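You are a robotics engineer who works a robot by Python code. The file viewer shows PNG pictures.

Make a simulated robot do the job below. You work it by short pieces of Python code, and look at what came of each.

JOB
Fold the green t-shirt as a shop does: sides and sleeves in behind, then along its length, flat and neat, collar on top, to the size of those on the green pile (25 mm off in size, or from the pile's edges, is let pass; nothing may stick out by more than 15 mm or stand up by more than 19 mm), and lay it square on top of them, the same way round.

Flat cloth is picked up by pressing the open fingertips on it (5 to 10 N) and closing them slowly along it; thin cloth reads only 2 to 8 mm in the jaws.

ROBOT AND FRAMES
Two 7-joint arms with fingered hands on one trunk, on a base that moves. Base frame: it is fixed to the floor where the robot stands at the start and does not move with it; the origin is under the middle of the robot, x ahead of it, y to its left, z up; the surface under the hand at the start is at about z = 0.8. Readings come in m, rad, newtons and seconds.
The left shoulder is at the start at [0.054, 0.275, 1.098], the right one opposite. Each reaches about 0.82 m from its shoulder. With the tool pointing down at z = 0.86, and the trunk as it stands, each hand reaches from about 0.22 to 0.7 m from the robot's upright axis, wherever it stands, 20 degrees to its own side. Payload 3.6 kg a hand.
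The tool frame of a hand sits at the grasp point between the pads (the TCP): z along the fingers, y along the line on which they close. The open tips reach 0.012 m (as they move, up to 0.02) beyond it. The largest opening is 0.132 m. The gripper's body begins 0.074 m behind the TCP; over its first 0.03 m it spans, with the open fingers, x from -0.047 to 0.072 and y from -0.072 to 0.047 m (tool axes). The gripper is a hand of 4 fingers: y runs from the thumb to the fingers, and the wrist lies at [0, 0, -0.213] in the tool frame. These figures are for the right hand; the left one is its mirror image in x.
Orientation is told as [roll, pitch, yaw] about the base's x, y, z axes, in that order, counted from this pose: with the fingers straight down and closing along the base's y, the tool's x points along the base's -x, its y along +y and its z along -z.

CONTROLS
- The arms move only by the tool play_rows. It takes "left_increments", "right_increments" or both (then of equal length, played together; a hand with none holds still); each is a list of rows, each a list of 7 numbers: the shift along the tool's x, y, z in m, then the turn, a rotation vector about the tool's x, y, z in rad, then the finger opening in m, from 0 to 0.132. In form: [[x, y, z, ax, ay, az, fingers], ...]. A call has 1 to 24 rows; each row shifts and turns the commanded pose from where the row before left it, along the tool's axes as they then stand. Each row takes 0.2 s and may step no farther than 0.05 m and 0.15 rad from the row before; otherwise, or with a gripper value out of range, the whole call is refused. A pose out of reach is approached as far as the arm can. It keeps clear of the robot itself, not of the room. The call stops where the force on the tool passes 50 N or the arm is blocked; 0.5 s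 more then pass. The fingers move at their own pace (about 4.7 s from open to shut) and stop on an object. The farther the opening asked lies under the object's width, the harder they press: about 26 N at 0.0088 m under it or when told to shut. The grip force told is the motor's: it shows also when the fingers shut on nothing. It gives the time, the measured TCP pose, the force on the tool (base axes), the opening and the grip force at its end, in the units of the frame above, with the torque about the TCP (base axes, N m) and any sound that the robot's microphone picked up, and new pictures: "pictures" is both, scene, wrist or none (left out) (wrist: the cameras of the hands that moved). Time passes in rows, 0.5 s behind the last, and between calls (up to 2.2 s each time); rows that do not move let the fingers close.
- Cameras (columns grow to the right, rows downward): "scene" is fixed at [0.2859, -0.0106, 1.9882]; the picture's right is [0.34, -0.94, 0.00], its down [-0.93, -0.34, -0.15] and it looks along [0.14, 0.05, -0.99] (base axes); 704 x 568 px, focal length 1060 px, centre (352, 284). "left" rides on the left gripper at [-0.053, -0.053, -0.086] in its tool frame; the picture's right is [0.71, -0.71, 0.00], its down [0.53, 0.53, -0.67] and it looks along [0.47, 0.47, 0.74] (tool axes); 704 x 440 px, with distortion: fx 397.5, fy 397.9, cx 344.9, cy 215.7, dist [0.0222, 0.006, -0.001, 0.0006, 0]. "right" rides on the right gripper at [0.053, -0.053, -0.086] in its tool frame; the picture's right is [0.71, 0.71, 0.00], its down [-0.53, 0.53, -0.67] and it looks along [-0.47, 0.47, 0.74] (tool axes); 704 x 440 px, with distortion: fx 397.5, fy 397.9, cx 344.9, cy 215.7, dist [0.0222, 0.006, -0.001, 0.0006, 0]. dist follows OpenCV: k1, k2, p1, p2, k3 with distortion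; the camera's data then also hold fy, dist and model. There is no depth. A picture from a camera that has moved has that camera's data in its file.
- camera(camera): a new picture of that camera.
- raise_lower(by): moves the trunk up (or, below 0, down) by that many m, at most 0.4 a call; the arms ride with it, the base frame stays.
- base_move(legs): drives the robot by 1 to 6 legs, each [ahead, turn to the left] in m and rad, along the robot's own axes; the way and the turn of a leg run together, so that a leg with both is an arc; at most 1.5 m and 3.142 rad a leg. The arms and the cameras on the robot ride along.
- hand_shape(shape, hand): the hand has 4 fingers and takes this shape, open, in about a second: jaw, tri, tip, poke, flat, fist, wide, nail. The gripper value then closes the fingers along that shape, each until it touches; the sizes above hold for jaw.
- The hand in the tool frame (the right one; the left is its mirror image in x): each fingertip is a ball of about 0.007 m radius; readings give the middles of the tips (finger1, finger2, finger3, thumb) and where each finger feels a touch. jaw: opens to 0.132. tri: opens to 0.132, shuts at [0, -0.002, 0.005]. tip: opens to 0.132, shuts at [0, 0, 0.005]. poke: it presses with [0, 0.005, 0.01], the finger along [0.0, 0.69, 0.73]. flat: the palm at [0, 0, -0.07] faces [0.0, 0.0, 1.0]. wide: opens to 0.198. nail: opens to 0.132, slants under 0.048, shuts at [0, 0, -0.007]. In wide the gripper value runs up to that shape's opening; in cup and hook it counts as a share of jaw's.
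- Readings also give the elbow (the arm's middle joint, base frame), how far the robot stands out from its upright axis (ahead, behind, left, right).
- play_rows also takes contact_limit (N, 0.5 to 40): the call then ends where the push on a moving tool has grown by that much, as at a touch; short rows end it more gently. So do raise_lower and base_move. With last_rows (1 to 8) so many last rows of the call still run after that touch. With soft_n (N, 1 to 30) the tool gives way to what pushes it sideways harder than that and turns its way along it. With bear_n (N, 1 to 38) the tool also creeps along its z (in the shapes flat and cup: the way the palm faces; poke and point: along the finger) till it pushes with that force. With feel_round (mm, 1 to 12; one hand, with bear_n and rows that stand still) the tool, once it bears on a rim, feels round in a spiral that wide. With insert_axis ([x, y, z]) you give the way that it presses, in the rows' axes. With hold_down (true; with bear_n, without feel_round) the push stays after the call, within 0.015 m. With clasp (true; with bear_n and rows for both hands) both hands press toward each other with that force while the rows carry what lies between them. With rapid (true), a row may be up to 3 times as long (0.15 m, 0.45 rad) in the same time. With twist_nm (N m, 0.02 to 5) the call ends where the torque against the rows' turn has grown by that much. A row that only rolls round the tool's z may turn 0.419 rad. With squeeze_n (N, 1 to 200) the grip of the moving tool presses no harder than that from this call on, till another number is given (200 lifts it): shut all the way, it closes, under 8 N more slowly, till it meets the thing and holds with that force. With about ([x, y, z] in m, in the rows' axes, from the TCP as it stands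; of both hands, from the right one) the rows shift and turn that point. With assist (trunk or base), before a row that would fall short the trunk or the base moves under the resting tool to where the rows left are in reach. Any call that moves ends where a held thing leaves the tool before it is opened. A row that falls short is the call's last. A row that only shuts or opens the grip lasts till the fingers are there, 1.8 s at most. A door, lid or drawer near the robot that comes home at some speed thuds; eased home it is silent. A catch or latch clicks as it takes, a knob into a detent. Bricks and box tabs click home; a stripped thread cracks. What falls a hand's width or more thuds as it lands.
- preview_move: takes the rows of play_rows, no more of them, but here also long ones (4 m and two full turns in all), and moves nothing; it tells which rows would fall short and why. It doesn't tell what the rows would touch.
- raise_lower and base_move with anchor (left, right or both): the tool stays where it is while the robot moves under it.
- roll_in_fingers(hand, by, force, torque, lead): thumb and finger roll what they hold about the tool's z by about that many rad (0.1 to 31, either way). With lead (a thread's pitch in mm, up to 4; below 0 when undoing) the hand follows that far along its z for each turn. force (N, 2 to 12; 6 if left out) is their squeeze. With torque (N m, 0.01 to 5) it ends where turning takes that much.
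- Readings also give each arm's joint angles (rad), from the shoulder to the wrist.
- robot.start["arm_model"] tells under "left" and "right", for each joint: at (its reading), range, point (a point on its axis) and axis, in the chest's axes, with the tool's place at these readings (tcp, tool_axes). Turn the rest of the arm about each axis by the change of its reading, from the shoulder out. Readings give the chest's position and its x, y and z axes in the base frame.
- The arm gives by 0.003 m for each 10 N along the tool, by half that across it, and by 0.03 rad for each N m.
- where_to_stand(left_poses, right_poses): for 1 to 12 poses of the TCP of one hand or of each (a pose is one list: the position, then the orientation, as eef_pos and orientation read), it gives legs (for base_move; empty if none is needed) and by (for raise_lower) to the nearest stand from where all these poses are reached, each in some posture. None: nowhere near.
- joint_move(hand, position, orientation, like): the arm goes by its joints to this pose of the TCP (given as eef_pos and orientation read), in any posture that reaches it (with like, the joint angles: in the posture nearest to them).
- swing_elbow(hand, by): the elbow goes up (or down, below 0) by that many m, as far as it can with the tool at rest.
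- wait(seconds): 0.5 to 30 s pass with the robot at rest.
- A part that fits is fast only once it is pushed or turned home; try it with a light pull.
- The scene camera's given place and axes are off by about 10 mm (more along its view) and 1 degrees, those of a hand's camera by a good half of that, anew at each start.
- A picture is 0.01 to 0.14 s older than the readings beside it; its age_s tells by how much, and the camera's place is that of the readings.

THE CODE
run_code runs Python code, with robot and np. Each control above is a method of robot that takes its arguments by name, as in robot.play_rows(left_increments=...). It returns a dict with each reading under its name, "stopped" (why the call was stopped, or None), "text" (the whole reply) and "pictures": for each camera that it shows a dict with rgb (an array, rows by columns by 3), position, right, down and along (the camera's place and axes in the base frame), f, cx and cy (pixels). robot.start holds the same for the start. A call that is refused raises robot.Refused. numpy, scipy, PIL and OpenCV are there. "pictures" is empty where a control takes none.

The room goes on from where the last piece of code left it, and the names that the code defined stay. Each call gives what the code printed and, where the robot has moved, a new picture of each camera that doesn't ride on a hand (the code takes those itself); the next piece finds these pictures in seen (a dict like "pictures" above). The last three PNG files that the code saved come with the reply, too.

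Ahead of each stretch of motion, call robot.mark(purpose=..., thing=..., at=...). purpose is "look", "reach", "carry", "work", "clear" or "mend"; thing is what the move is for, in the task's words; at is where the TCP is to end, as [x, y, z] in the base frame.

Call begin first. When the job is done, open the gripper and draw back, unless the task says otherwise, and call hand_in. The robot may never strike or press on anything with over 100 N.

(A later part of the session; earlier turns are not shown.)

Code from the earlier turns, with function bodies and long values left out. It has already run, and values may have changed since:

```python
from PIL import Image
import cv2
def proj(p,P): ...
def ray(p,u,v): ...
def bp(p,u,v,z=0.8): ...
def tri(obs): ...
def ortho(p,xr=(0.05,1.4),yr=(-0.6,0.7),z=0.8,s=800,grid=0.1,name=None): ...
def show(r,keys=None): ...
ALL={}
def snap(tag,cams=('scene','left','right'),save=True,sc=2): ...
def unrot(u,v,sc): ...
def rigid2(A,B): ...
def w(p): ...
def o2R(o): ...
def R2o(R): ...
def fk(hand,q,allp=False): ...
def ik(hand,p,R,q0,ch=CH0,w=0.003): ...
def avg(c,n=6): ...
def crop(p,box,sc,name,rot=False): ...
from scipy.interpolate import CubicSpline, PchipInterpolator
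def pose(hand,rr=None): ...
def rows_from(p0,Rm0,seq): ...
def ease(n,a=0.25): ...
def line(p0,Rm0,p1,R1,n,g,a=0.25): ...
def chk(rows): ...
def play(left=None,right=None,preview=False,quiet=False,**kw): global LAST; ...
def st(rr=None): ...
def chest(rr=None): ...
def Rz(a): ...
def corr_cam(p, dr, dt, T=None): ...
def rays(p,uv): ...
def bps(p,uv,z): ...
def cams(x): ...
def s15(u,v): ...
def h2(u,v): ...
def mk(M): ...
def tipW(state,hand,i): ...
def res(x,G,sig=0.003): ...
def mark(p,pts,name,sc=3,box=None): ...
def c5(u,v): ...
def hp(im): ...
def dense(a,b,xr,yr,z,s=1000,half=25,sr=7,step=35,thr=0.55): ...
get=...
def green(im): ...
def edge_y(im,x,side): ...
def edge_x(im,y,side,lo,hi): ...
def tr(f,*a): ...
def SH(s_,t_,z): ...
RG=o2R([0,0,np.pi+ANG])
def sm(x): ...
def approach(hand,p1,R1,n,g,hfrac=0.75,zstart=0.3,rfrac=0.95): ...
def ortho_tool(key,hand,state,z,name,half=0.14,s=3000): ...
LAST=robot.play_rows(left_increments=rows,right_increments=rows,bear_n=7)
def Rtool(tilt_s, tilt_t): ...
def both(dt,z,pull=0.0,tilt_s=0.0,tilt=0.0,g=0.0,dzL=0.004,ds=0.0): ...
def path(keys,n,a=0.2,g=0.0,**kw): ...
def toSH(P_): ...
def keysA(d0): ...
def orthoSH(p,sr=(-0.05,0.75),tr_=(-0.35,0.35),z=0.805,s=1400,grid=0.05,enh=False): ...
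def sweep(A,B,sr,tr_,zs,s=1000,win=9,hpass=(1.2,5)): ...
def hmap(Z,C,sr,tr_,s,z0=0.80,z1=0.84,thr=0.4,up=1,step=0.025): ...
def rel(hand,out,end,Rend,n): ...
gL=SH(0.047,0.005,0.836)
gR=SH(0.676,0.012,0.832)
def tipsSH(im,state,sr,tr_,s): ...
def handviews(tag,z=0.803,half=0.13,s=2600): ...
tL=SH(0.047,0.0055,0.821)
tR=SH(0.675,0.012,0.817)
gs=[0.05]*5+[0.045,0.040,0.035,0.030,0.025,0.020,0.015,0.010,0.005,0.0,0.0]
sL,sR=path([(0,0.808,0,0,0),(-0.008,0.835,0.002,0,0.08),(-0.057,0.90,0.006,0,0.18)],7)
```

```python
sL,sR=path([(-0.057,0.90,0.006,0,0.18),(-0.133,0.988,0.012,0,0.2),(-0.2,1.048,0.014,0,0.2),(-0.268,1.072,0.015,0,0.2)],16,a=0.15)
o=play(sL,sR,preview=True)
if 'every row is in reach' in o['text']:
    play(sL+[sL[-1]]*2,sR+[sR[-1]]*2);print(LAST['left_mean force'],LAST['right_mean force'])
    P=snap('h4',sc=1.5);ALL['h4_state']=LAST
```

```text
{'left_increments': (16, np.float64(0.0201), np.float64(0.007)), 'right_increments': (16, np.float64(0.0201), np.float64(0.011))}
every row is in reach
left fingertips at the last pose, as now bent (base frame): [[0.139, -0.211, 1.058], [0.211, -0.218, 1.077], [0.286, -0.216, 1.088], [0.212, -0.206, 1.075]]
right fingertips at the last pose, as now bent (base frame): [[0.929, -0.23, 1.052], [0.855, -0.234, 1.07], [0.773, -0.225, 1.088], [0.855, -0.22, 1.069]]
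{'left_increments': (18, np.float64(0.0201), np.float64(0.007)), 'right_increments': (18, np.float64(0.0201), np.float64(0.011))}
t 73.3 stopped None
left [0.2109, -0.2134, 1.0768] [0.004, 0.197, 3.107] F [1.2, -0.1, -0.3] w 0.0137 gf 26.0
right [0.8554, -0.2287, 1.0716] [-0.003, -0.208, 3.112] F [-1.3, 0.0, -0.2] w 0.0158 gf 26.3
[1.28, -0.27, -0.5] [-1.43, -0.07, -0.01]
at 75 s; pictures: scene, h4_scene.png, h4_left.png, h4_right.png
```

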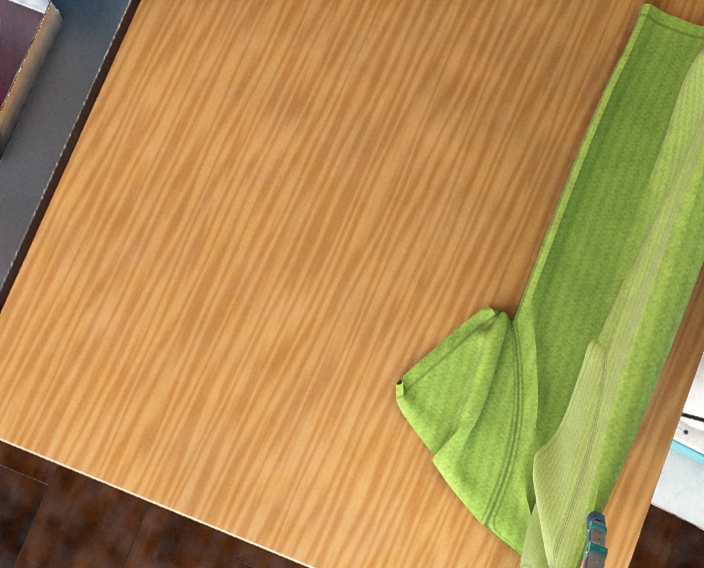

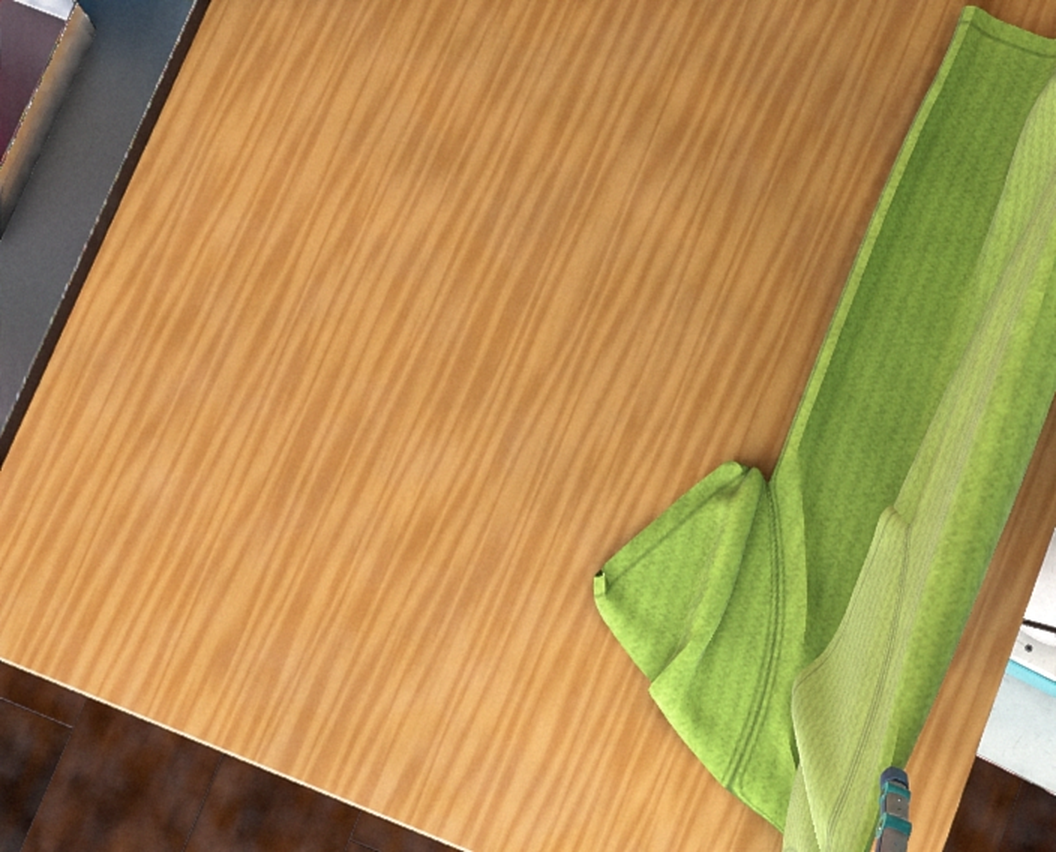

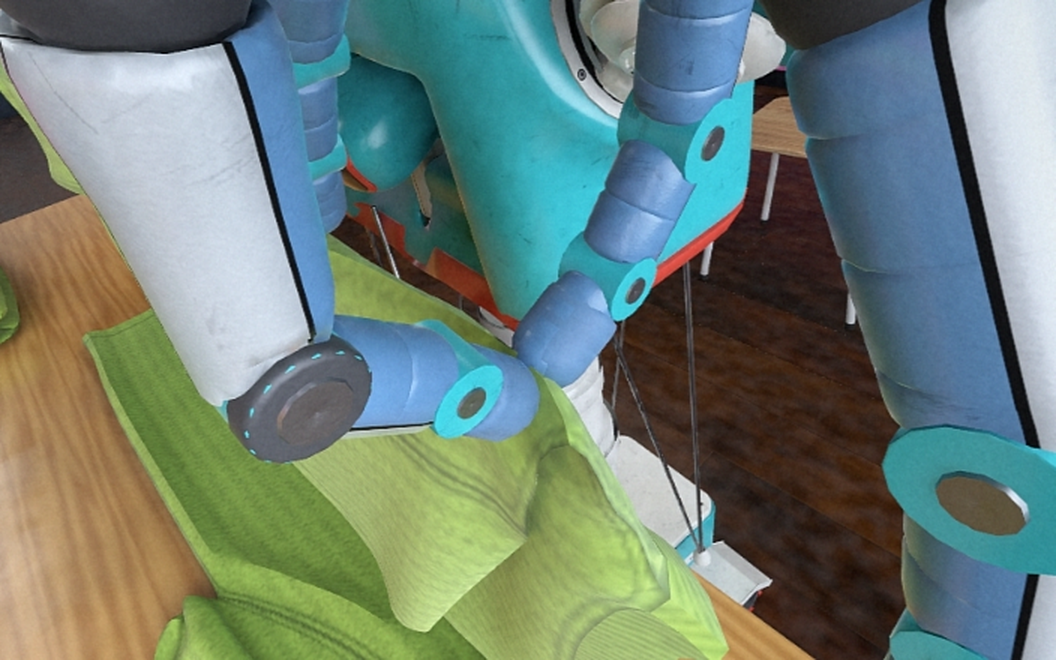

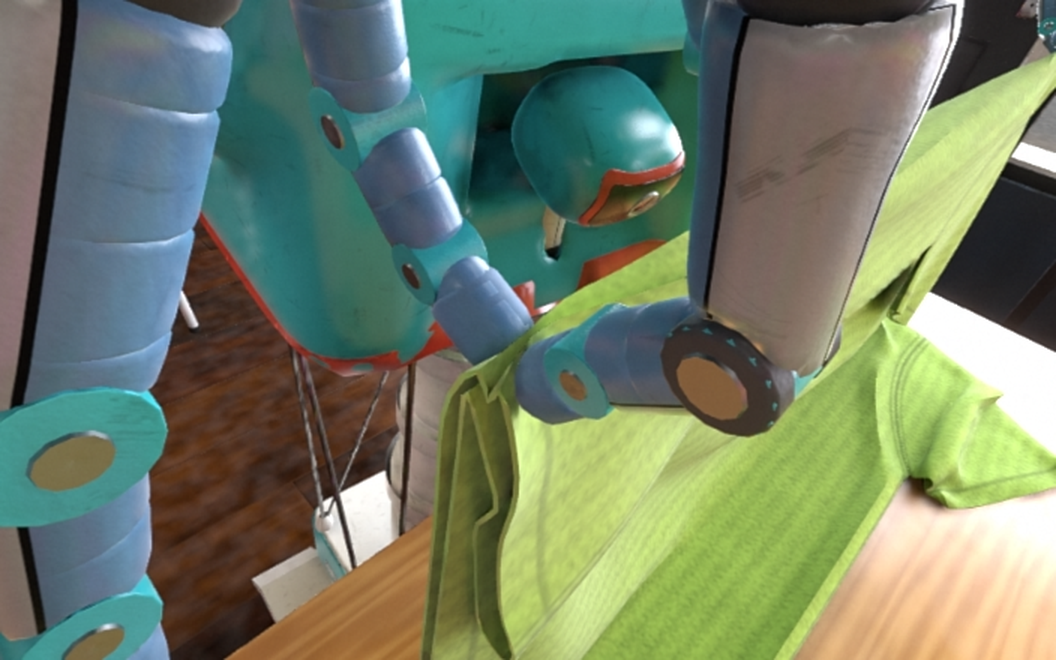

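```python
for c in('scene','left','right'): ALL['h4_'+c]=avg(c)
Image.fromarray(orthoSH(get('h4_scene'),(-0.02,0.45),(-0.32,0.02),0.805,2800)).save('a.png')
crop(ALL['h4_right'],(500,150,704,440),4,'b.png',True)
crop(ALL['h4_left'],(30,190,400,440),3,'c.png',True)
```

```text
at 75 s; pictures: a.png, b.png, c.png
```

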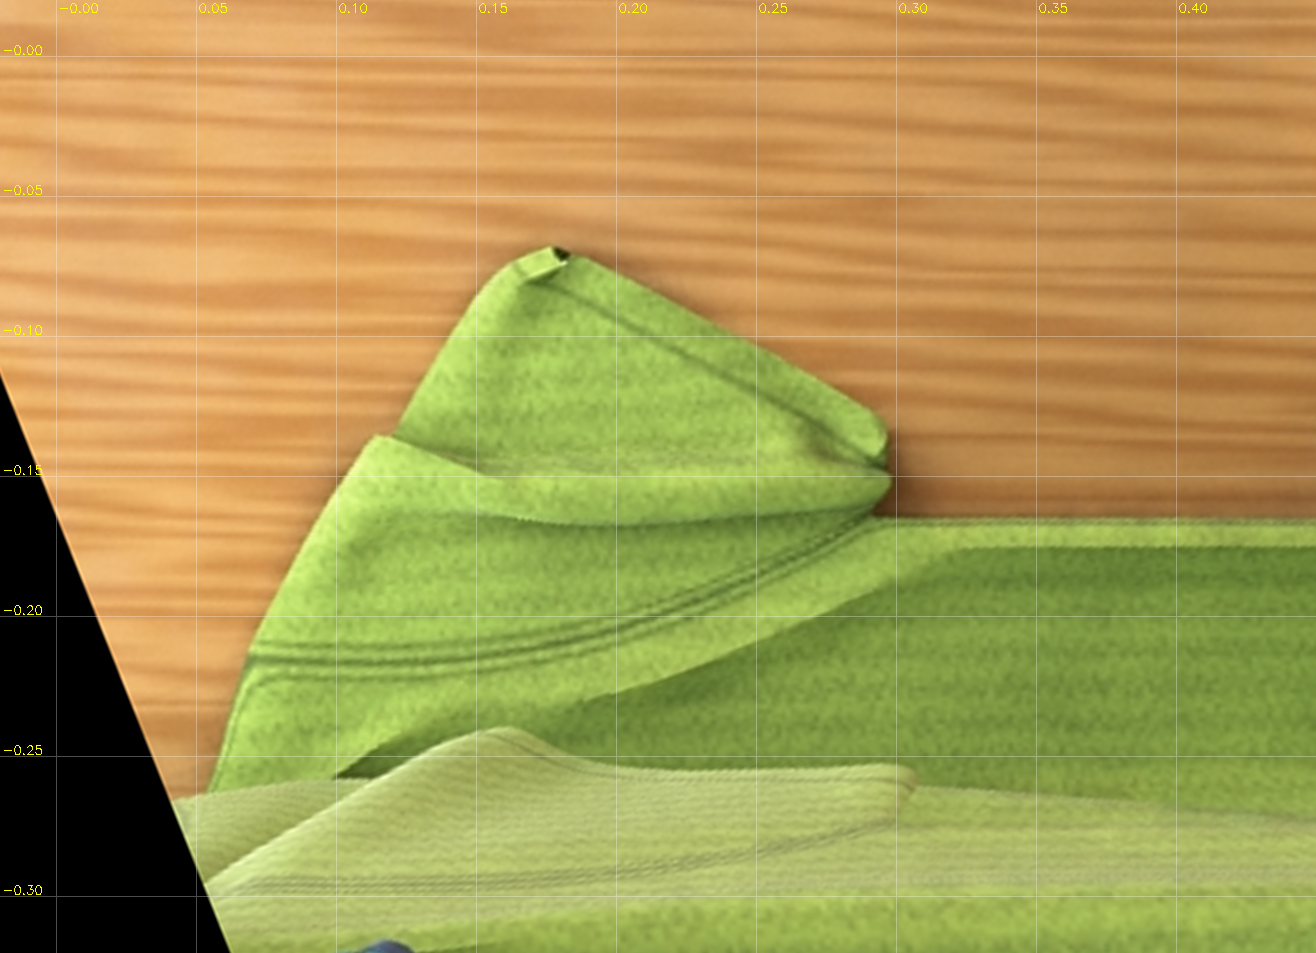

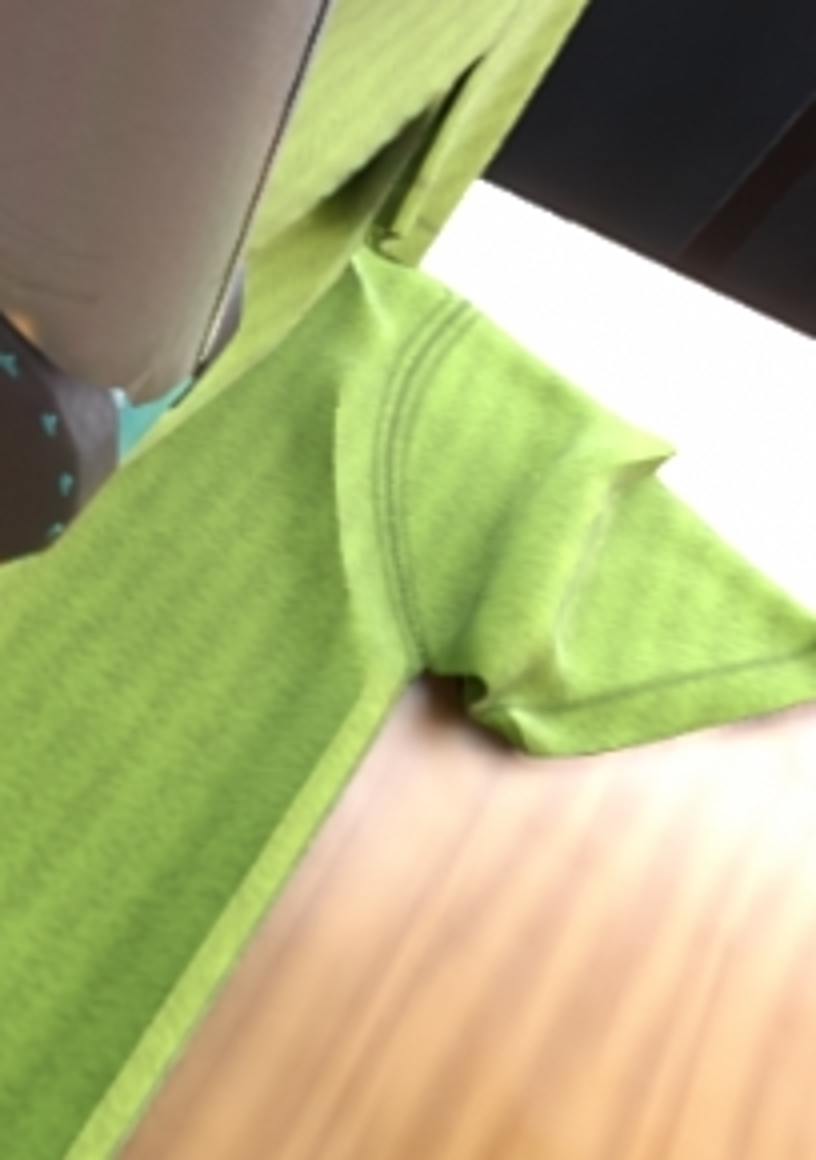

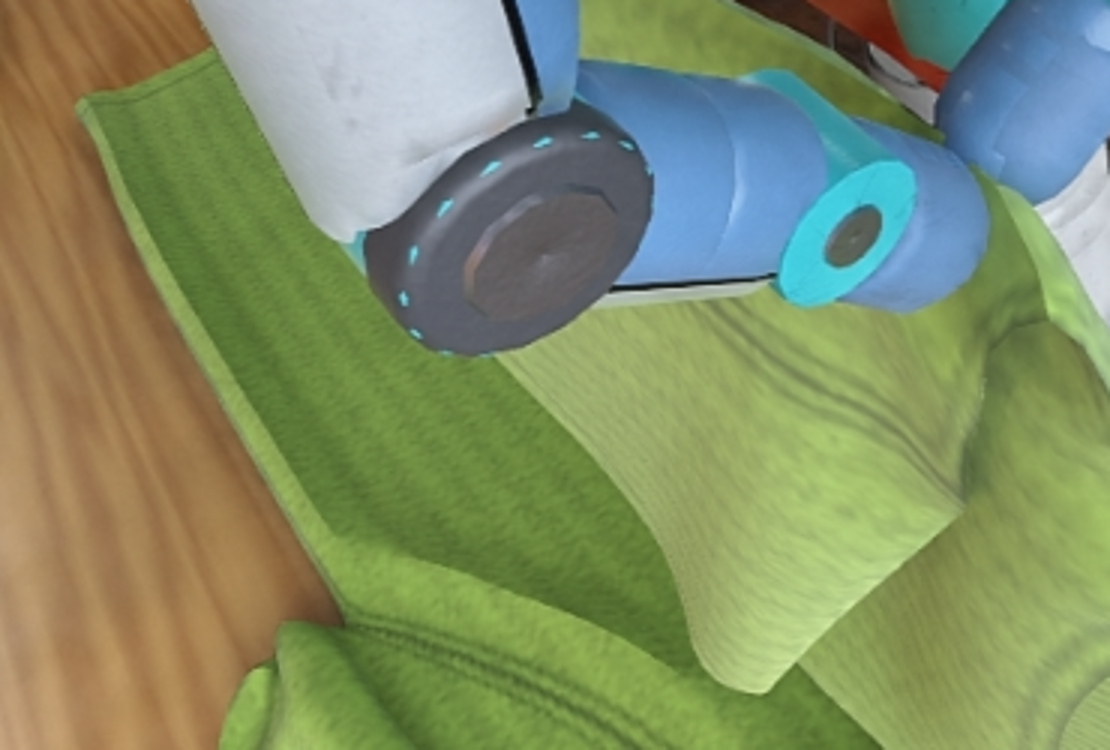

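```python
Sg,Lg,Rg=get('h4_scene'),get('h4_left'),get('h4_right')
def so(px,py,s0=-0.02,t1=0.02,sc=2800,z=0.805,cam=None): return proj(cam or Sg,SH(s0+px/sc,t1-py/sc,z))
def cr(u,v,box,sc): return (703-(box[0]+(u+0.5)/sc-0.5),439-(box[1]+(v+0.5)/sc-0.5))
bR=(500,150);bL=(30,190)
for n,a_,b_,c_ in[('pleat corner',(378,436),(675,457),None),('armpit',(875,515),(425,672),(345,622)),('shoulder pt',(247,660),(465,300),None),('crest end',(338,777),(356,256),None),('sleeve bot',(888,480),(468,690),(280,622)),('far tip',(500,727),(385,250),(750,692))]:
    o_=[(Sg,*so(*a_)),(Rg,*cr(*b_,bR,4))]+([(Lg,*cr(*c_,bL,3))] if c_ else [])
    Xp,e=tri(o_);print(n,toSH(Xp),e)
Xp,e=tri([(Sg,*so(500,727)),(Lg,*cr(750,692,bL,3))]);print('far tip S+L',toSH(Xp),e)
Xp,e=tri([(Sg,*s15(965,7)),(Lg,*cr(77,103,bL,3))]);print('hem corner',toSH(Xp),e)
# crest line near the seam: match along the line
for z in(0.803,0.81,0.817,0.824):
    print(z,'scene crest',toSH(bp(Sg,*so(1200,547),z)),'right crest',toSH(bp(Rg,*cr(200,945,bR,4),z)),'| seam',toSH(bp(Sg,*so(1200,519),z)),toSH(bp(Rg,*cr(245,950,bR,4),z)))
for z in(0.803,0.81,0.817,0.824):
    print(z,'pleat crest scene',toSH(bp(Sg,*so(620,524),z)),'right',toSH(bp(Rg,*cr(510,540,bR,4),z)),'| arm crest',toSH(bp(Sg,*so(700,667),z)),toSH(bp(Rg,*cr(340,560,bR,4),z)))
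print(toSH(pose('left')[0]),toSH(pose('right')[0]))
```

```text
pleat corner [ 0.115 -0.136  0.804] [array([0.1, 0.1]), array([-0.1, -0.1])]
armpit [ 0.294 -0.163  0.8  ] [array([-0.7, -0.9]), array([-1.,  0.]), array([-2.3,  1. ])]
shoulder pt [ 0.068 -0.218  0.797] [array([0.8, 0.3]), array([-0.5, -0.4])]
crest end [ 0.101 -0.257  0.809] [array([0.3, 0.1]), array([-0.2, -0.1])]
sleeve bot [ 0.3   -0.151  0.809] [array([ 0.9, -2.5]), array([-3.7, -0. ]), array([-4.9, -0.3])]
far tip [ 0.154 -0.239  0.841] [array([2.9, 4.6]), array([-4.1, -4.1]), array([-0.3,  6.3])]
far tip S+L [ 0.158 -0.237  0.827] [array([0.2, 0. ]), array([ 0.2, -0.3])]
hem corner [ 0.696 -0.176  0.813] [array([-0.4, -0.1]), array([-0.3,  0.2])]
0.803 scene crest [ 0.409 -0.176  0.803] right crest [ 0.441 -0.174  0.803] | seam [ 0.409 -0.166  0.803] [ 0.433 -0.166  0.803]
0.81 scene crest [ 0.407 -0.175  0.81 ] right crest [ 0.447 -0.175  0.81 ] | seam [ 0.407 -0.165  0.81 ] [ 0.44  -0.166  0.81 ]
0.817 scene crest [ 0.406 -0.174  0.817] right crest [ 0.454 -0.175  0.817] | seam [ 0.406 -0.164  0.817] [ 0.446 -0.167  0.817]
0.824 scene crest [ 0.404 -0.173  0.824] right crest [ 0.46  -0.176  0.824] | seam [ 0.404 -0.164  0.824] [ 0.453 -0.168  0.824]
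0.803 pleat crest scene [ 0.202 -0.167  0.803] right [ 0.214 -0.164  0.803] | arm crest [ 0.23  -0.218  0.803] [ 0.273 -0.199  0.803]
0.81 pleat crest scene [ 0.201 -0.167  0.81 ] right [ 0.225 -0.165  0.81 ] | arm crest [ 0.229 -0.218  0.81 ] [ 0.283 -0.199  0.81 ]
0.817 pleat crest scene [ 0.2   -0.166  0.817] right [ 0.236 -0.165  0.817] | arm crest [ 0.229 -0.217  0.817] [ 0.293 -0.199  0.817]
0.824 pleat crest scene [ 0.2   -0.165  0.824] right [ 0.247 -0.166  0.824] | arm crest [ 0.228 -0.216  0.824] [ 0.303 -0.199  0.824]
[ 0.039 -0.263  1.077] [ 0.684 -0.256  1.072]
at 75 s; pictures: none, as the robot has not moved
```

```python
A0L=toSH(pose('left')[0]);A0R=toSH(pose('right')[0])
# z (right hand's), travel left, travel right, pull given back, tilt
TAB=np.array([(1.072,0,0,0,0.2),(1.055,0.002,0.002,0,0.2),(1.042,0.043,0.039,0,0.2),(1.025,0.083,0.070,0,0.2),(0.987,0.123,0.100,0,0.2),(0.937,0.168,0.135,0.001,0.2),(0.912,0.190,0.175,0.002,0.2),(0.877,0.222,0.215,0.004,0.18),(0.84,0.260,0.260,0.007,0.13),(0.822,0.278,0.280,0.010,0.07)])
def lay(tab,n,a=0.15):
    d=np.r_[0,np.cumsum(np.hypot(np.diff(tab[:,0]),np.diff(tab[:,1:3].mean(1))))];d/=d[-1];f=PchipInterpolator(d,tab);L_=[];R_=[]
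    for u in ease(n,a):
        z,xl,xr_,gb,tl=f(min(u,1))
        L_.append((SH(A0L[0]+gb/2,A0L[1]+xl,z+0.005),Rtool(0,-tl),0.0));R_.append((SH(A0R[0]-gb/2,A0R[1]+xr_,z),Rtool(0,tl),0.0))
    return L_,R_
sL,sR=lay(TAB[:4],8);play(sL,sR)
def trio(tag,n=3):
    for c in('scene','left','right'): ALL[tag+'_'+c]=avg(c,n)
    ALL[tag+'_state']=LAST
    for c,nm in(('left','a.png'),('right','b.png')): Image.fromarray(ALL[tag+'_'+c]['rgb'][::-1,::-1]).resize((1408,880),Image.LANCZOS).save(nm)
trio('h5');Image.fromarray(orthoSH(get('h5_scene'),(-0.02,0.72),(-0.32,0.05),0.805,1900)).save('c.png')
```

```text
{'left_increments': (8, np.float64(0.0172), np.float64(0.005)), 'right_increments': (8, np.float64(0.0156), np.float64(0.009))}
t 76.6 stopped None
left [0.2133, -0.13, 1.0307] [-0.002, 0.204, 3.114] F [0.9, -0.1, -0.5] w 0.0137 gf 25.9
right [0.8583, -0.1574, 1.025] [0.004, -0.195, 3.112] F [-1.2, -0.1, 0.0] w 0.0158 gf 26.6
at 78 s; pictures: scene, a.png, b.png, c.png
```

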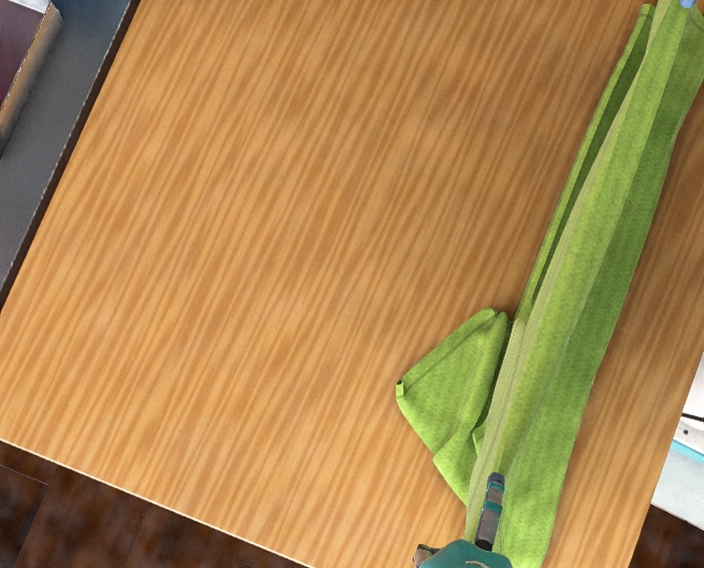

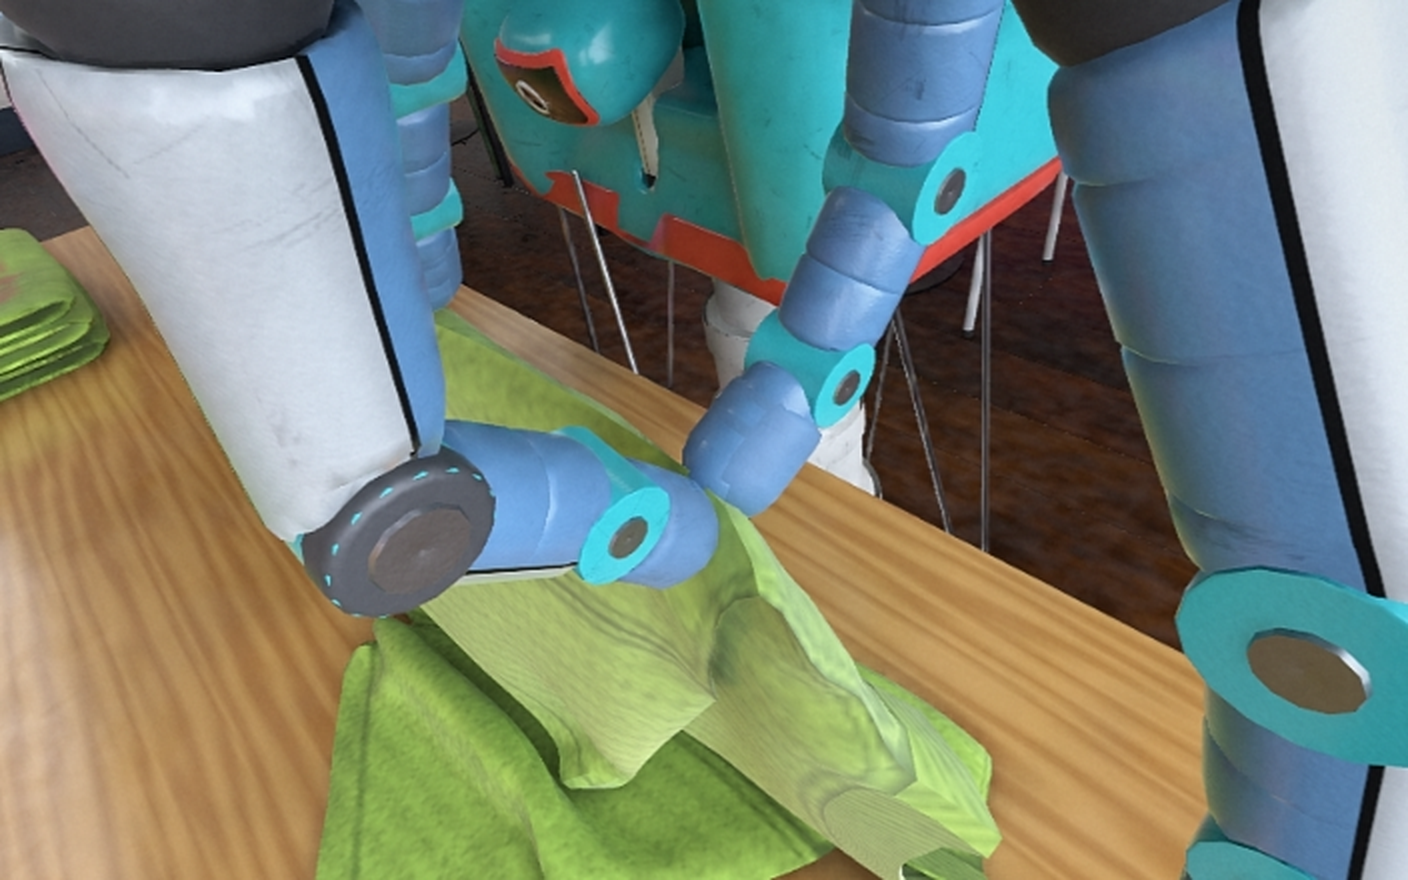

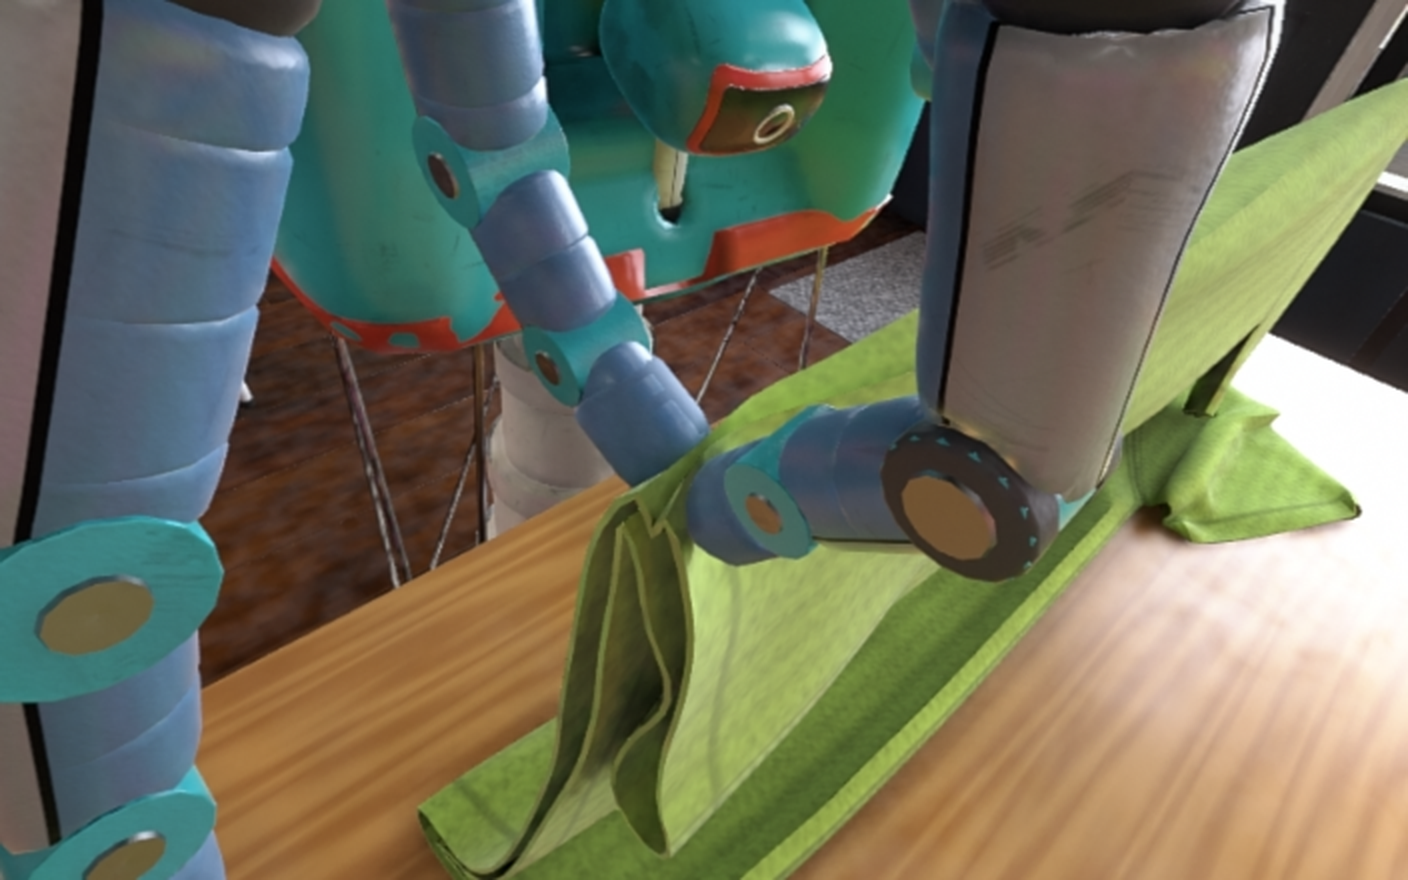

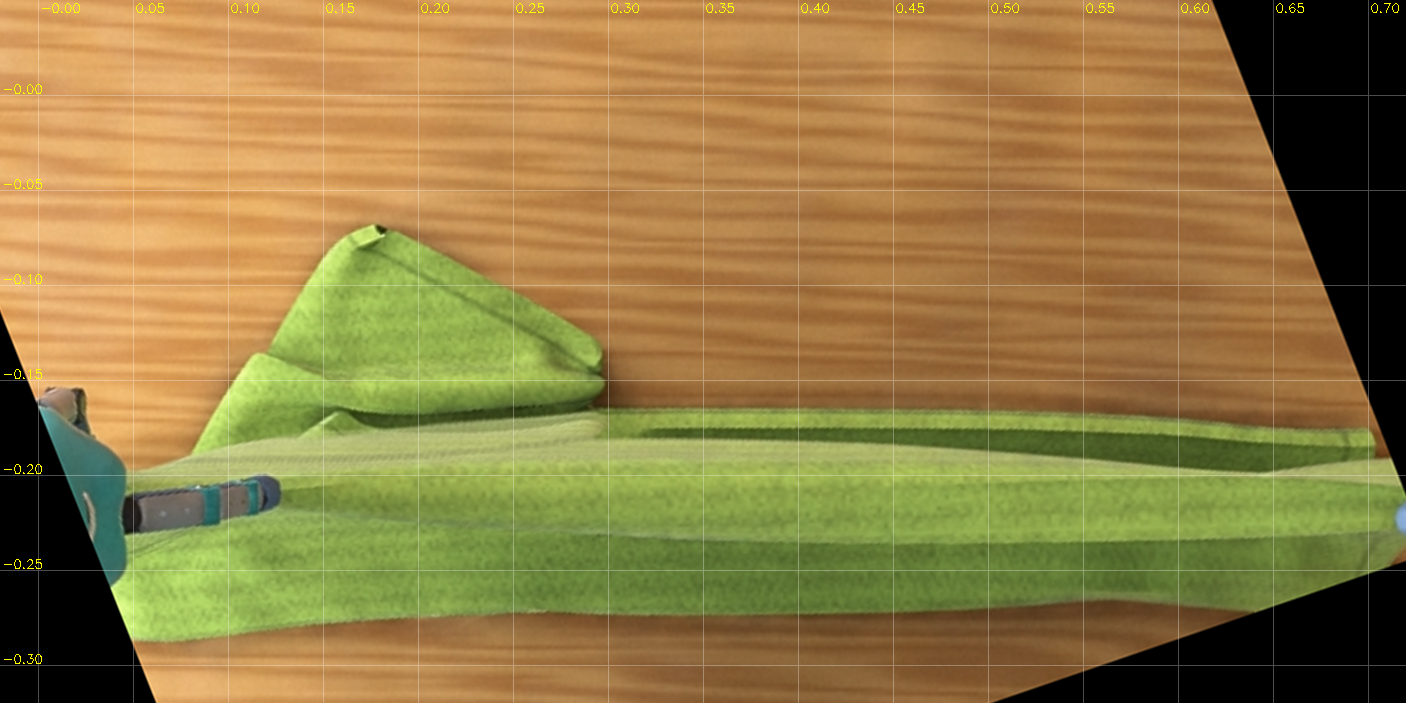

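```python
for c in('scene','left','right'): ALL['h5_'+c]=avg(c,8)
crop(ALL['h5_left'],(190,270,400,420),6,'a.png',True)
crop(ALL['h5_right'],(550,130,690,280),7,'b.png',True)
crop(ALL['h5_scene'],(430,370,530,510),7,'c.png')
```

```text
at 78 s; pictures: a.png, b.png, c.png
```

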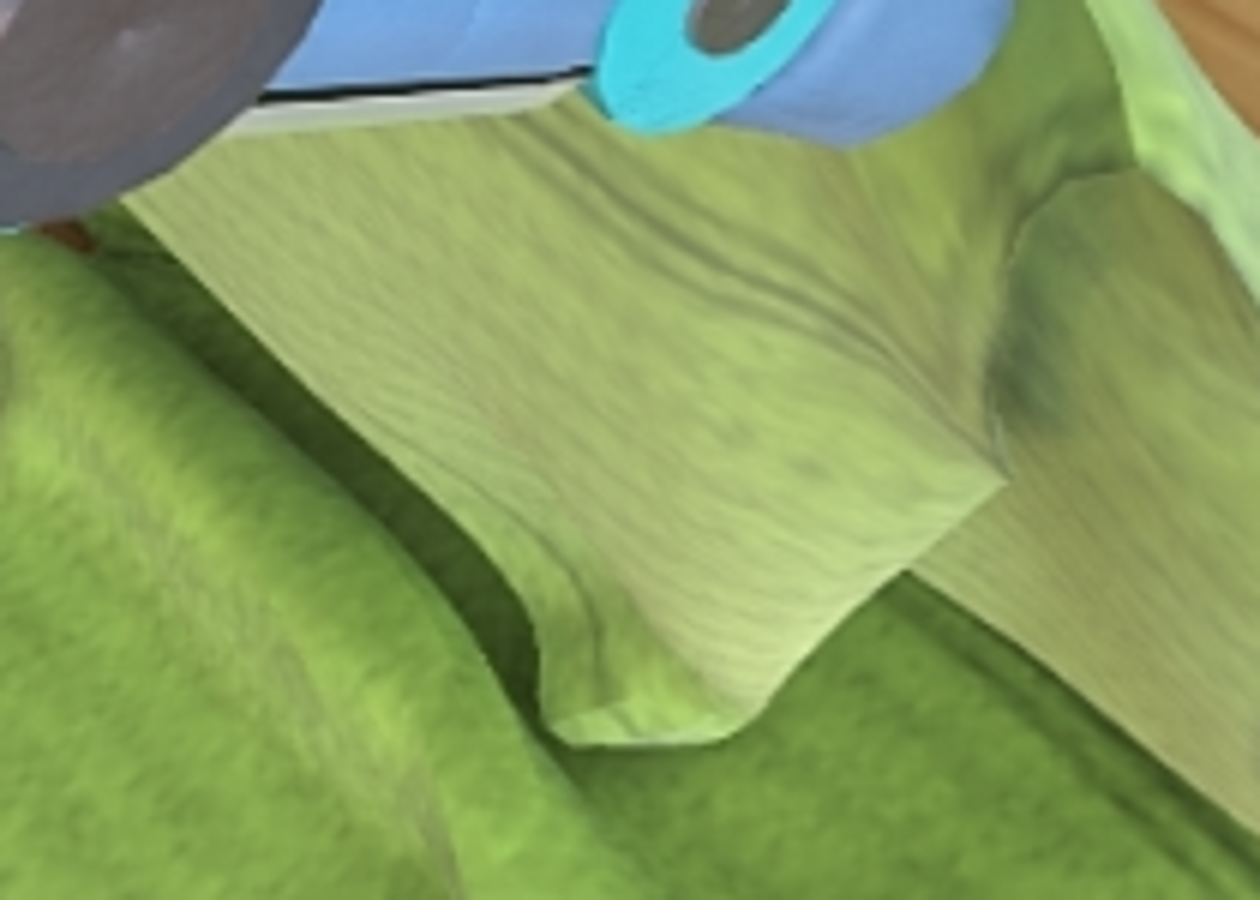

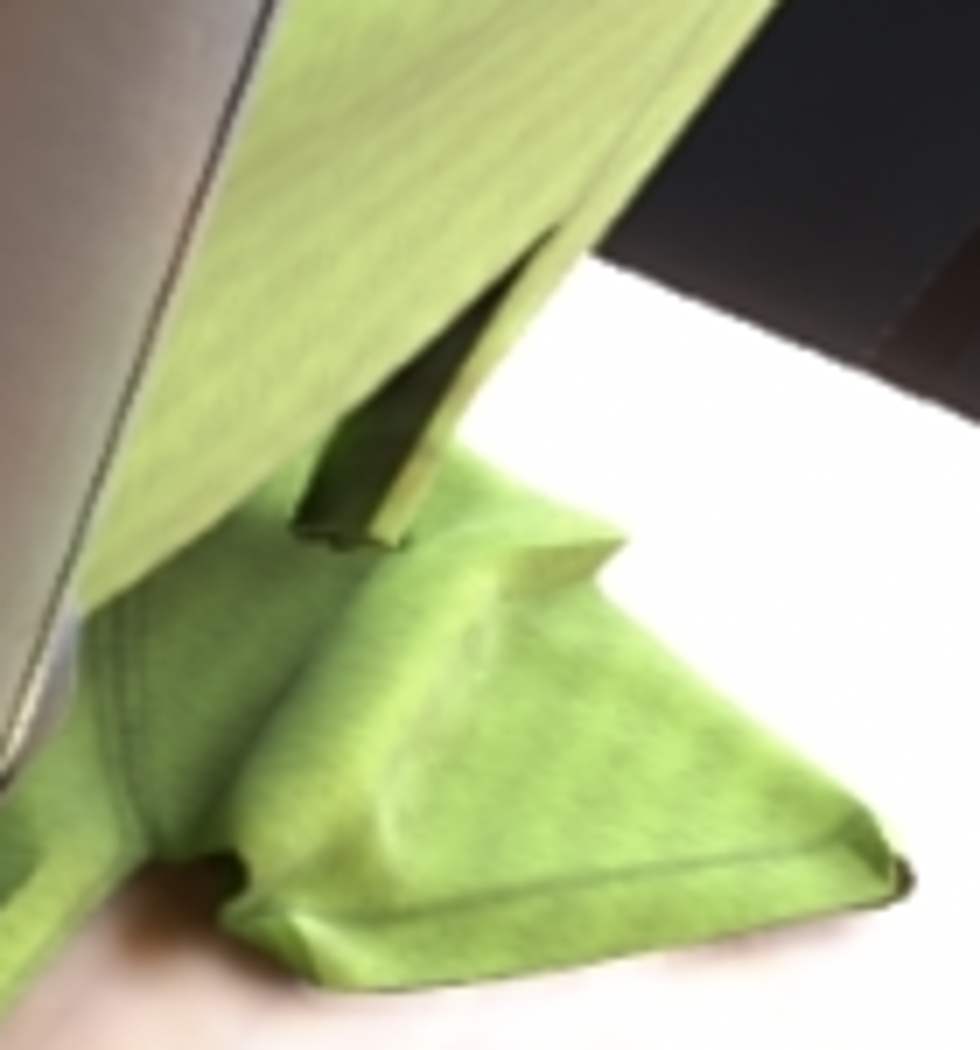

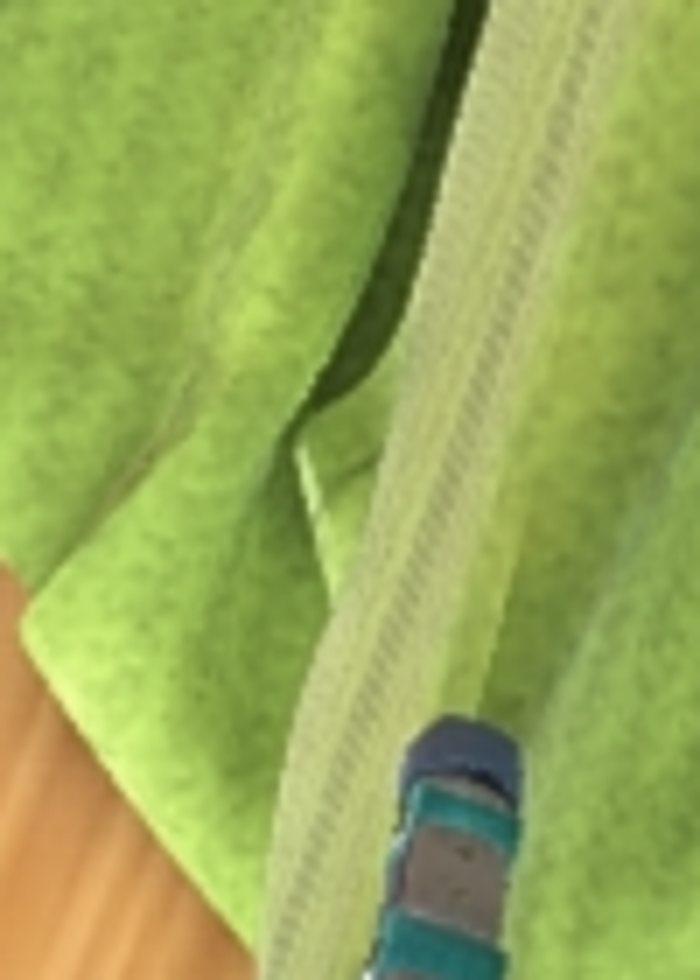

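```python
TAB2=np.array([(1.025,0.083,0.070,0,0.2),(1.022,0.108,0.088,0,0.2),(1.014,0.132,0.105,0,0.2)])
sL,sR=lay(TAB2,5);play(sL,sR)
trio('h6');Image.fromarray(orthoSH(get('h6_scene'),(-0.02,0.72),(-0.32,0.05),0.805,1900)).save('c.png')
```

```text
{'left_increments': (5, np.float64(0.0109), np.float64(0.008)), 'right_increments': (5, np.float64(0.0081), np.float64(0.008))}
t 79.4 stopped None
left [0.2155, -0.0813, 1.0187] [-0.002, 0.206, 3.105] F [1.3, -0.3, -0.6] w 0.0137 gf 25.6
right [0.8593, -0.1236, 1.0139] [-0.003, -0.199, 3.103] F [-1.2, -0.2, 0.3] w 0.0158 gf 25.7
at 80 s; pictures: scene, a.png, b.png, c.png
```

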